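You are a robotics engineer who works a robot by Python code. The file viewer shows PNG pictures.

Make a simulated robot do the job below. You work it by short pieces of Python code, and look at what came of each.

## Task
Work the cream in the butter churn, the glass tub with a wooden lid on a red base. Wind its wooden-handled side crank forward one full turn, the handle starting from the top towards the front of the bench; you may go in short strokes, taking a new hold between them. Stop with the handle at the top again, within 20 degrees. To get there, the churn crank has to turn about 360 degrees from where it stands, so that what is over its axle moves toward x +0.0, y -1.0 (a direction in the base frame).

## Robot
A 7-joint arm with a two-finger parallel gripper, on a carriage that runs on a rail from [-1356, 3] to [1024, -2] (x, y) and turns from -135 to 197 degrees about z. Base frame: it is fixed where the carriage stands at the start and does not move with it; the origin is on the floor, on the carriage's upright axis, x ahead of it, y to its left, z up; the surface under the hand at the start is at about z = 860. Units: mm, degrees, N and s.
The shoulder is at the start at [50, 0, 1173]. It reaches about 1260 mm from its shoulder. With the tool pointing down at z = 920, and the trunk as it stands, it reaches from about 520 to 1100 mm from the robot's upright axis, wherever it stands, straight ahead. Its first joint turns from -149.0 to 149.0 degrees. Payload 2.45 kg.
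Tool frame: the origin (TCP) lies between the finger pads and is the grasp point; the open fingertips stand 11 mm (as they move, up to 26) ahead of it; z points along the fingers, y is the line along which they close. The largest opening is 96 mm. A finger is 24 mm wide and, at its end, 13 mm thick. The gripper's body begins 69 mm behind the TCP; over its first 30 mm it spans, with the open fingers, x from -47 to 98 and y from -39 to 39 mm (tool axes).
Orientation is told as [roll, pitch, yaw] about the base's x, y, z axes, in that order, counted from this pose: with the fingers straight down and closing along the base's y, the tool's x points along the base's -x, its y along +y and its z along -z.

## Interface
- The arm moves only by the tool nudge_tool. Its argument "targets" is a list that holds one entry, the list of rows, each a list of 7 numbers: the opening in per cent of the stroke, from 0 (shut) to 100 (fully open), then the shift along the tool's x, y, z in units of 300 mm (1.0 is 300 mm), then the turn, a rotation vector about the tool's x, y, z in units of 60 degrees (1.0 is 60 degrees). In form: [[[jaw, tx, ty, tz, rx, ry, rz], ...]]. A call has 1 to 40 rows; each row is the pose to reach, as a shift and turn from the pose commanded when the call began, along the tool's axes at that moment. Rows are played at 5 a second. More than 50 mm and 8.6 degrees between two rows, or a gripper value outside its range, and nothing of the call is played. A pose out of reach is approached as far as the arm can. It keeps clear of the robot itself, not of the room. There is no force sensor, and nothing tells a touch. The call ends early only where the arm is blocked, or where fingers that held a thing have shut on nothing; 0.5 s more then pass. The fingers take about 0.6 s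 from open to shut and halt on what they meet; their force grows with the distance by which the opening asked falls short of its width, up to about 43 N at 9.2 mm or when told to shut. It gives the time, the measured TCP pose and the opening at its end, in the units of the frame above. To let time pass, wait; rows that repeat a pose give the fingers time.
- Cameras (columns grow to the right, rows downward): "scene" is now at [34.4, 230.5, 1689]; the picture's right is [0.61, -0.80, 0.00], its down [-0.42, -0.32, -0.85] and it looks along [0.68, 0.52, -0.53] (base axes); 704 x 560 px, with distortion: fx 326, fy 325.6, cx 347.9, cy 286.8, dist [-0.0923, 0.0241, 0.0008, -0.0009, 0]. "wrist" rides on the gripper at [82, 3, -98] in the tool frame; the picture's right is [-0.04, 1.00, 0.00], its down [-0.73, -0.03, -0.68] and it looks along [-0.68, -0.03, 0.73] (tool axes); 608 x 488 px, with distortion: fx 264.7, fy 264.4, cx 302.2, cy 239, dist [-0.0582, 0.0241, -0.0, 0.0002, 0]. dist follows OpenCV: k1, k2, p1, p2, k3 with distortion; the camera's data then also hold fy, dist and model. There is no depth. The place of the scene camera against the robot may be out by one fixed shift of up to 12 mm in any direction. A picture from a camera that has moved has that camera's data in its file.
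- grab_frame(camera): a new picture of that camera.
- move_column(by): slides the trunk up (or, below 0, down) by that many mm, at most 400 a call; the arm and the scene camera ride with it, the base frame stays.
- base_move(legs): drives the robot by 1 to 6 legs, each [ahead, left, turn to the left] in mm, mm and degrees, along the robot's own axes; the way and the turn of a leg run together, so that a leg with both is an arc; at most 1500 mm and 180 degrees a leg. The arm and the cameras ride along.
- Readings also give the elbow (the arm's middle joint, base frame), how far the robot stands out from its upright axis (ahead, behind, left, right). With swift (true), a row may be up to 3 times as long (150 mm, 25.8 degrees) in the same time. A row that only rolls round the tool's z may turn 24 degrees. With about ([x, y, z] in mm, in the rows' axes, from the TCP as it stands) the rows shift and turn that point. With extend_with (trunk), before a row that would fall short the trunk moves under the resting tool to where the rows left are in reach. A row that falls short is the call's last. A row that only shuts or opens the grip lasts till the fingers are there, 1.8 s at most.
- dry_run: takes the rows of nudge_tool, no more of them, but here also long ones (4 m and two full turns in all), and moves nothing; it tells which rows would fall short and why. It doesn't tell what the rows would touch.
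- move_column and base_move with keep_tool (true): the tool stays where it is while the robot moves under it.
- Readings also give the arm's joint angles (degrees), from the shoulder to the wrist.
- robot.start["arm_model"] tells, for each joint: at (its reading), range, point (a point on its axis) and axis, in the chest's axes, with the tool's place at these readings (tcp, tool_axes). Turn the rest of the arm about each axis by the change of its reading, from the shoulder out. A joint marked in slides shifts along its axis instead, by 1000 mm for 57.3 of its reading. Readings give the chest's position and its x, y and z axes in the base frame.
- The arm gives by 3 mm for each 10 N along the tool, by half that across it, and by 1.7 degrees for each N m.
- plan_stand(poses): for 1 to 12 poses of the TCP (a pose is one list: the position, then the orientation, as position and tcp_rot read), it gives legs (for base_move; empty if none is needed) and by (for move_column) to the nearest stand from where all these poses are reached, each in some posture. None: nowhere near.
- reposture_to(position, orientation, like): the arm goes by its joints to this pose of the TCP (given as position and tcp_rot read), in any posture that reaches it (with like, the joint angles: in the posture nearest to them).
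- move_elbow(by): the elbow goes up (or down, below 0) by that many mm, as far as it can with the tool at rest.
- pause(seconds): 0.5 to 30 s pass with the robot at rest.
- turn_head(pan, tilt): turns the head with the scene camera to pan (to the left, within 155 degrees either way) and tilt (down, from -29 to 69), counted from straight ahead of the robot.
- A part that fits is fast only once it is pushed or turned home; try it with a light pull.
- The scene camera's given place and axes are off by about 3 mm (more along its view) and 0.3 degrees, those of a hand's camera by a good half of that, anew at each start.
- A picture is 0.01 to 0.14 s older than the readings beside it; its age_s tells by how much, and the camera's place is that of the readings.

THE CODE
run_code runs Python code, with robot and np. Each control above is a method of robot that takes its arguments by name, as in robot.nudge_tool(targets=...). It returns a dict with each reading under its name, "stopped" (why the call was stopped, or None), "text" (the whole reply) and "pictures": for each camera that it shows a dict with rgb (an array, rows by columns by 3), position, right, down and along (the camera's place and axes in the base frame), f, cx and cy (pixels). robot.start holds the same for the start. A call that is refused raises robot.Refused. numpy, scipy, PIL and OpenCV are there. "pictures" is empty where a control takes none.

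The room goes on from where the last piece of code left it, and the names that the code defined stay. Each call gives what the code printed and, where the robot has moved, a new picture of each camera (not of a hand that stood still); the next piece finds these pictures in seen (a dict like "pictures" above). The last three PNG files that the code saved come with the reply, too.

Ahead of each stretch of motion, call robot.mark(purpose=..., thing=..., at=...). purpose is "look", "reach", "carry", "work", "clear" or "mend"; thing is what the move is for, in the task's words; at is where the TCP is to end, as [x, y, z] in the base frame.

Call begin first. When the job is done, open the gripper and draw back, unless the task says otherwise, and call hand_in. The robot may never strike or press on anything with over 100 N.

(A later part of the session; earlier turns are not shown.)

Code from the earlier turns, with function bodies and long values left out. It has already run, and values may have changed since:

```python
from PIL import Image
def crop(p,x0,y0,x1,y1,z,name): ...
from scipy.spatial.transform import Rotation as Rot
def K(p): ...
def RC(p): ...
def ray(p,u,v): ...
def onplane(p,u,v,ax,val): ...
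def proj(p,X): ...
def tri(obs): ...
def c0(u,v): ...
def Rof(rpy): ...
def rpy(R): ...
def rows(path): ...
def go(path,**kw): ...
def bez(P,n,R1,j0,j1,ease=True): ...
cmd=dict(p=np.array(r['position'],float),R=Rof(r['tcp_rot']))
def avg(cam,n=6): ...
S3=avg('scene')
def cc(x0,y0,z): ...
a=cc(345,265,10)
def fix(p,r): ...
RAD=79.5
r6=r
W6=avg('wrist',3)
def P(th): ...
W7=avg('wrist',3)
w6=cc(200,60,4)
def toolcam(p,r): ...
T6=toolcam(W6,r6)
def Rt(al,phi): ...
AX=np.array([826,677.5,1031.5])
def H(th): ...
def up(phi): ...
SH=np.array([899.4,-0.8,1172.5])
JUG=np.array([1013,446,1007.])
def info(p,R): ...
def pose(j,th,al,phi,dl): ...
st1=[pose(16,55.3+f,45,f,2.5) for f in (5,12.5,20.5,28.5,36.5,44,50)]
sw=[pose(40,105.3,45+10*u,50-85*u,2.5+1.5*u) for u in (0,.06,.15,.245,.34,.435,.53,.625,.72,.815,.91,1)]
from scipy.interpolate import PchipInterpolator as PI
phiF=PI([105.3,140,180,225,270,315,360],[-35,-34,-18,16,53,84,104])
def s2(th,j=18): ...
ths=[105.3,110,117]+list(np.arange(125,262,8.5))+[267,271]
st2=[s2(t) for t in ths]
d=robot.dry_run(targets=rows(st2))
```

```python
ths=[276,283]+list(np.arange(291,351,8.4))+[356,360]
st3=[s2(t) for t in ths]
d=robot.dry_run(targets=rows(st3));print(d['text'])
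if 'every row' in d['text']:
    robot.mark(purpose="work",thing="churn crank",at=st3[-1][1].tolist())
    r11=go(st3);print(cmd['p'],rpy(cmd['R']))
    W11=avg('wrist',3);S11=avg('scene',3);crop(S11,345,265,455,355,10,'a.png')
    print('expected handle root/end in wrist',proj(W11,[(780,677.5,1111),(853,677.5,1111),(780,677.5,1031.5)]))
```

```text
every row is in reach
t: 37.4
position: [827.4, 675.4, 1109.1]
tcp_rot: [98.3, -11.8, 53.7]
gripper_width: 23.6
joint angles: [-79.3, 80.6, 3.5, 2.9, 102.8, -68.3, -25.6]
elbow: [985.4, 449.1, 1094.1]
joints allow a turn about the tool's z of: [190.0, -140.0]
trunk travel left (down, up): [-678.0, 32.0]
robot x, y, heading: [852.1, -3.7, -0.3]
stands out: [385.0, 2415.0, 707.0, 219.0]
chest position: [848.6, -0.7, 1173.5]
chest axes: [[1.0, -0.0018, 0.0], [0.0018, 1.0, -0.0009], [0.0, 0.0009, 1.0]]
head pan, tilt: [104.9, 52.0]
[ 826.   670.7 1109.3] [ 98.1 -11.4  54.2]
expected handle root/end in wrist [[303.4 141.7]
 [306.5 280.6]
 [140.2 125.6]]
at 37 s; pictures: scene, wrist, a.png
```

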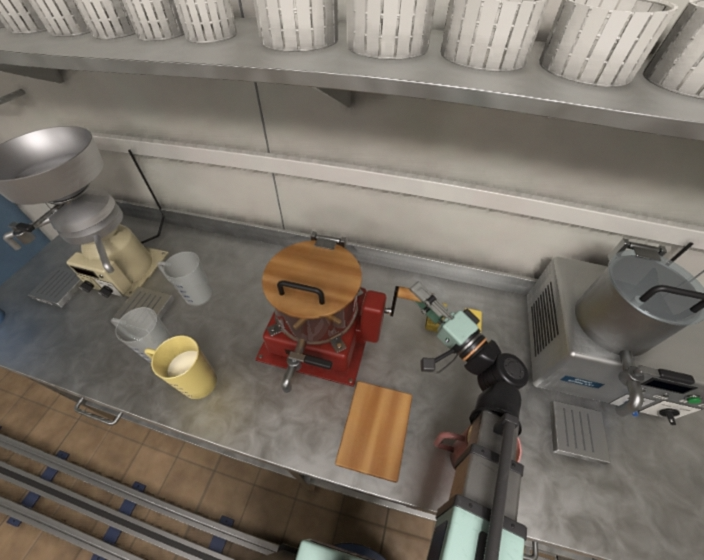

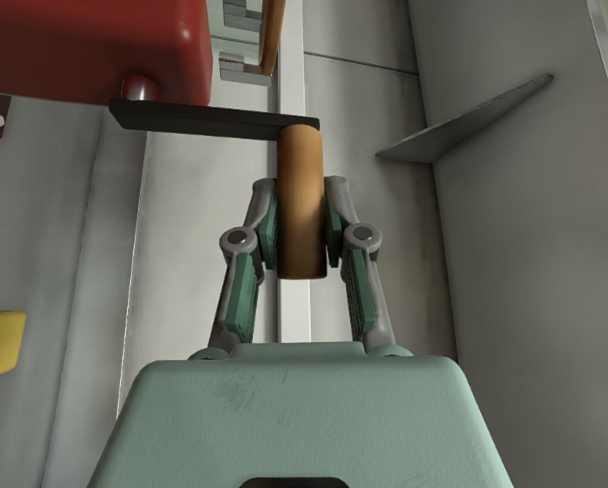

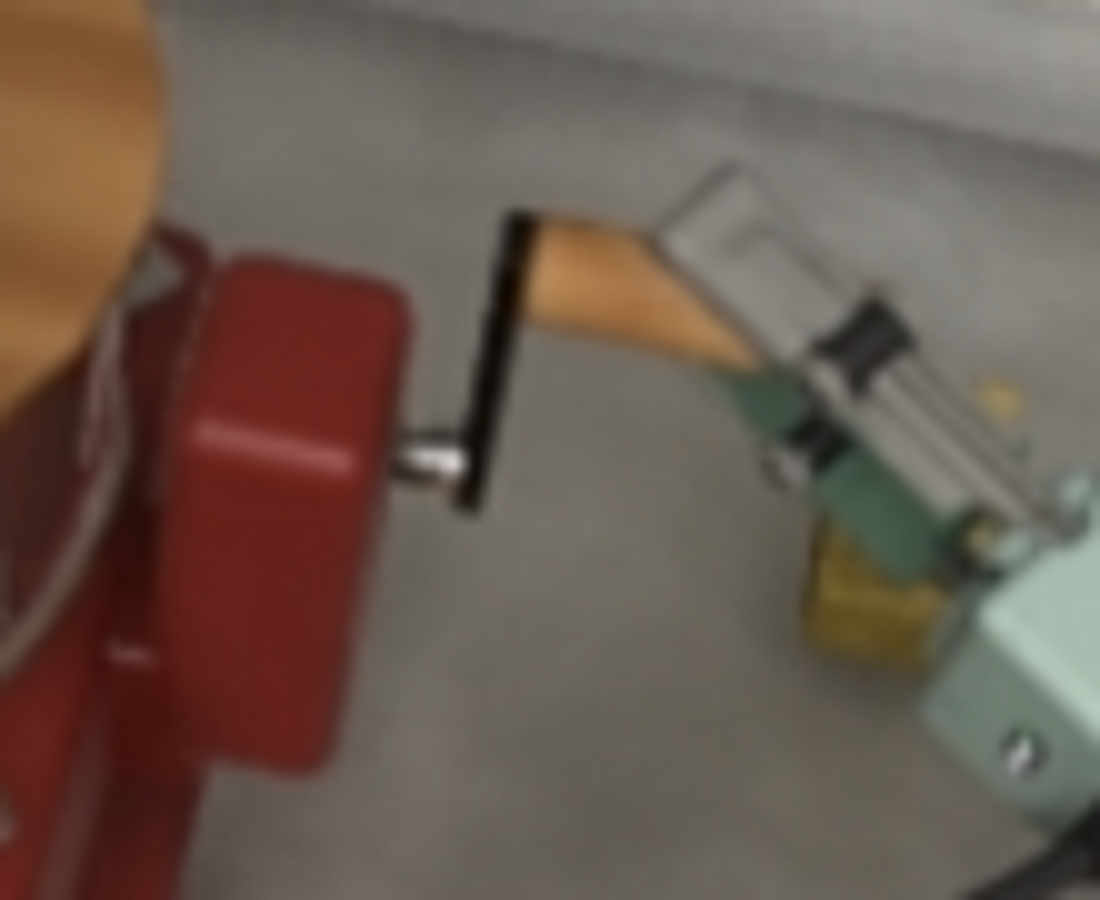

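```python
robot.mark(purpose="clear",thing="churn crank handle",at=[905,625,1185])
p5=[(60,cmd['p']+[0,2,0],cmd['R'])]+bez([(897,655,1109),(905,625,1185)],7,cmd['R'],85,100)
d=robot.dry_run(targets=rows(p5));print(d['text'])
if 'every row' in d['text']:
    r12=go(p5)
    S12=avg('scene',4);W12=avg('wrist',2)
    crop(S12,345,265,455,355,10,'a.png')
    print('expected',proj(W12,[(780,677.5,1111),(853,677.5,1111),(780,677.5,1031.5)]))
    Image.fromarray(np.clip(np.abs(S12['rgb']-S3['rgb'])*3,0,255).astype(np.uint8)).resize((1056,840)).save('b.png')
```

```text
every row is in reach
t: 39.4
position: [907.0, 625.3, 1184.8]
tcp_rot: [98.1, -11.2, 54.0]
gripper_width: 94.5
joint angles: [-70.0, 88.0, 2.6, 2.0, 98.7, -76.2, -15.4]
elbow: [1049.1, 410.6, 1157.2]
joints allow a turn about the tool's z of: [180.0, -150.0]
trunk travel left (down, up): [-678.0, 32.0]
robot x, y, heading: [852.1, -3.7, -0.3]
stands out: [385.0, 2415.0, 657.0, 219.0]
chest position: [848.8, -1.6, 1173.1]
chest axes: [[1.0, -0.0018, 0.0], [0.0018, 1.0, 0.0], [0.0, 0.0, 1.0]]
head pan, tilt: [104.9, 52.0]
expected [[186.7  72.7]
 [178.  162.9]
 [ 61.5  56.1]]
at 39 s; pictures: scene, wrist, a.png, b.png
```

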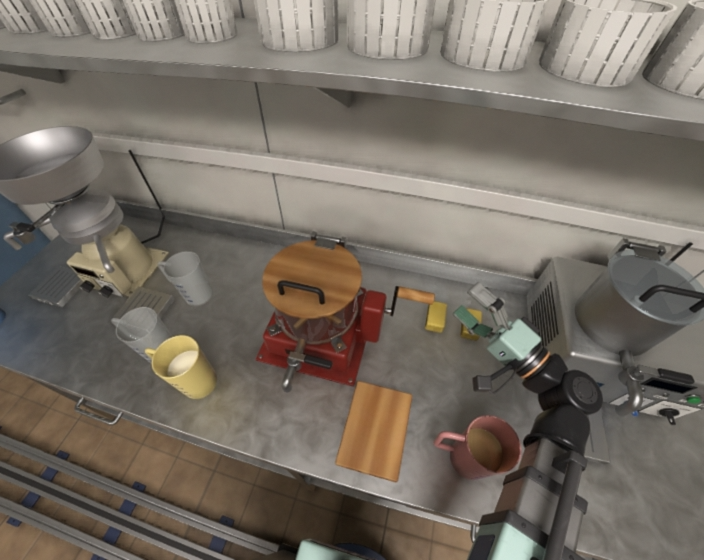

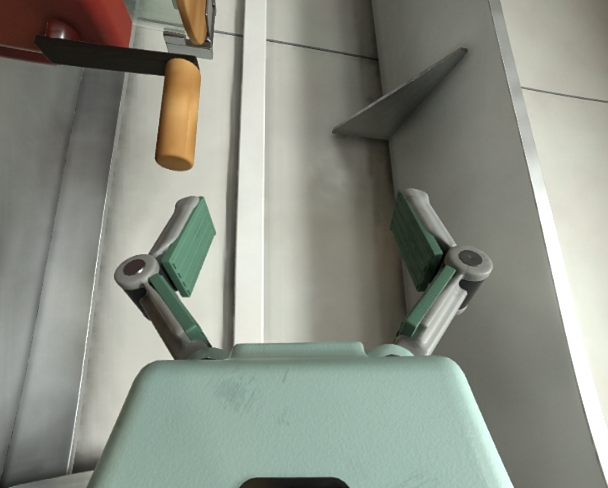

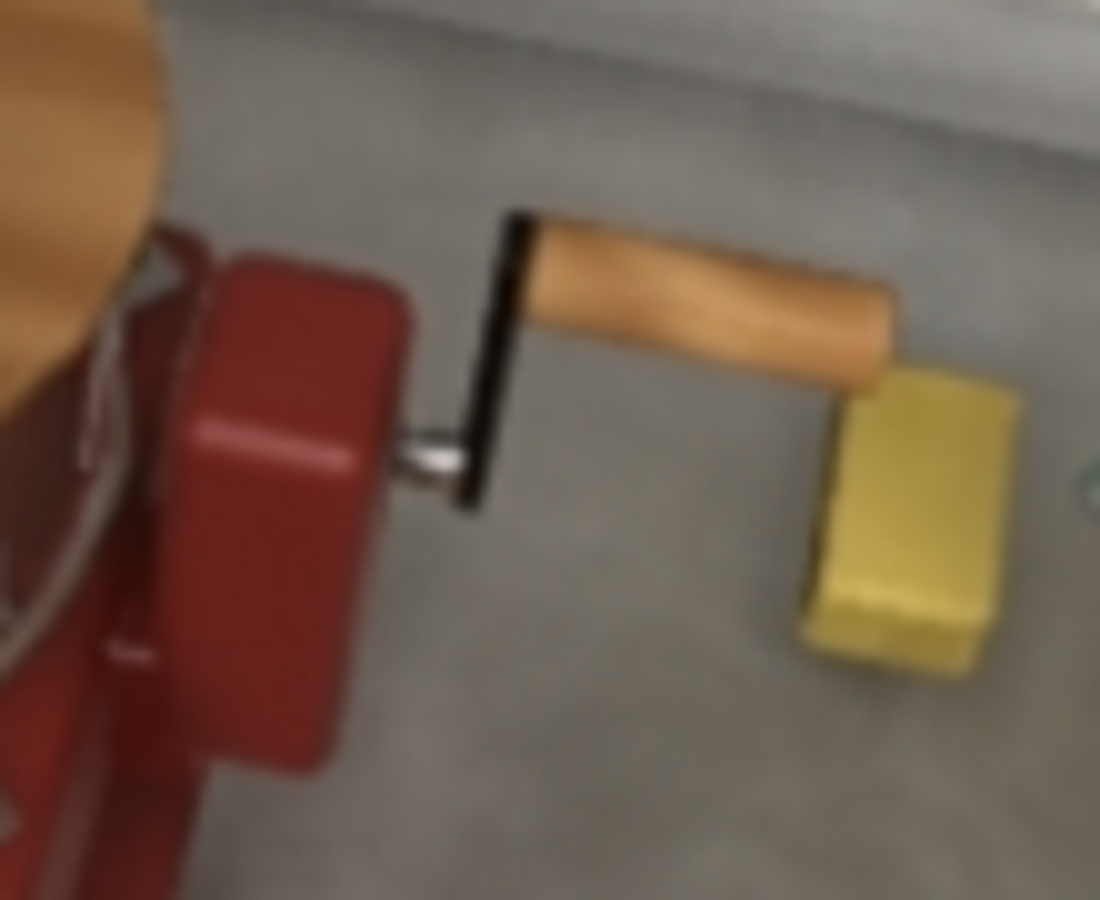

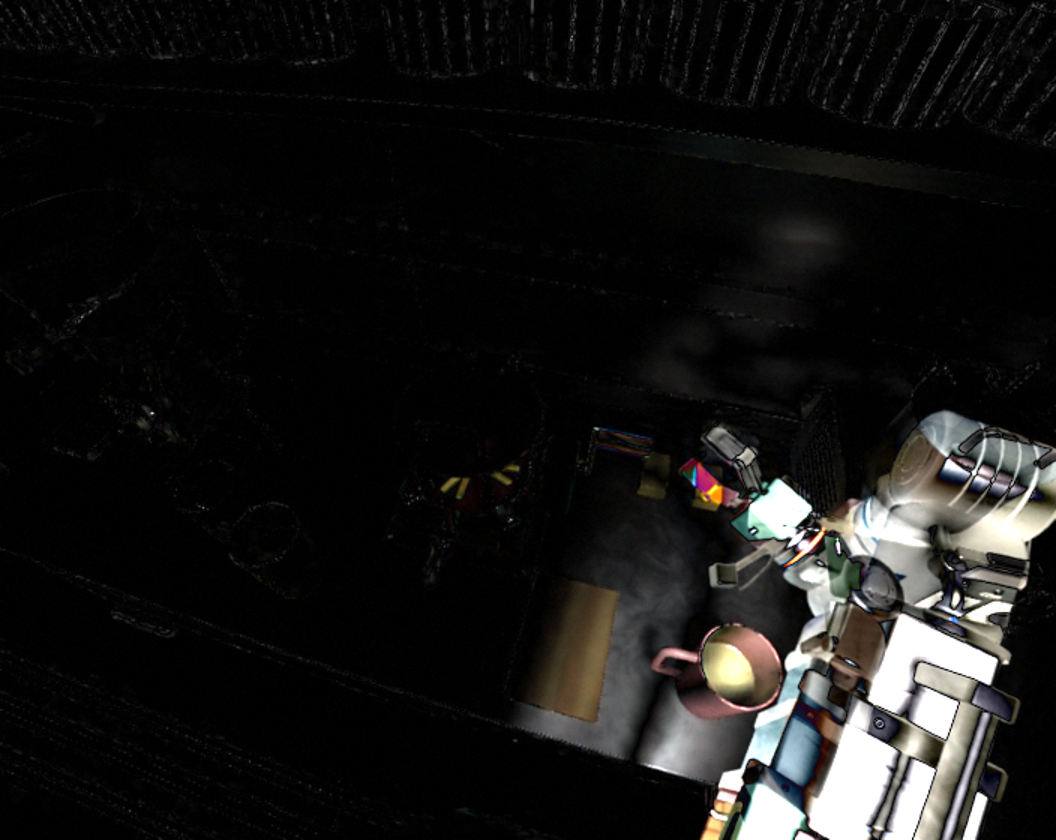

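Request:
hand_in()

```text
Handed in.
```

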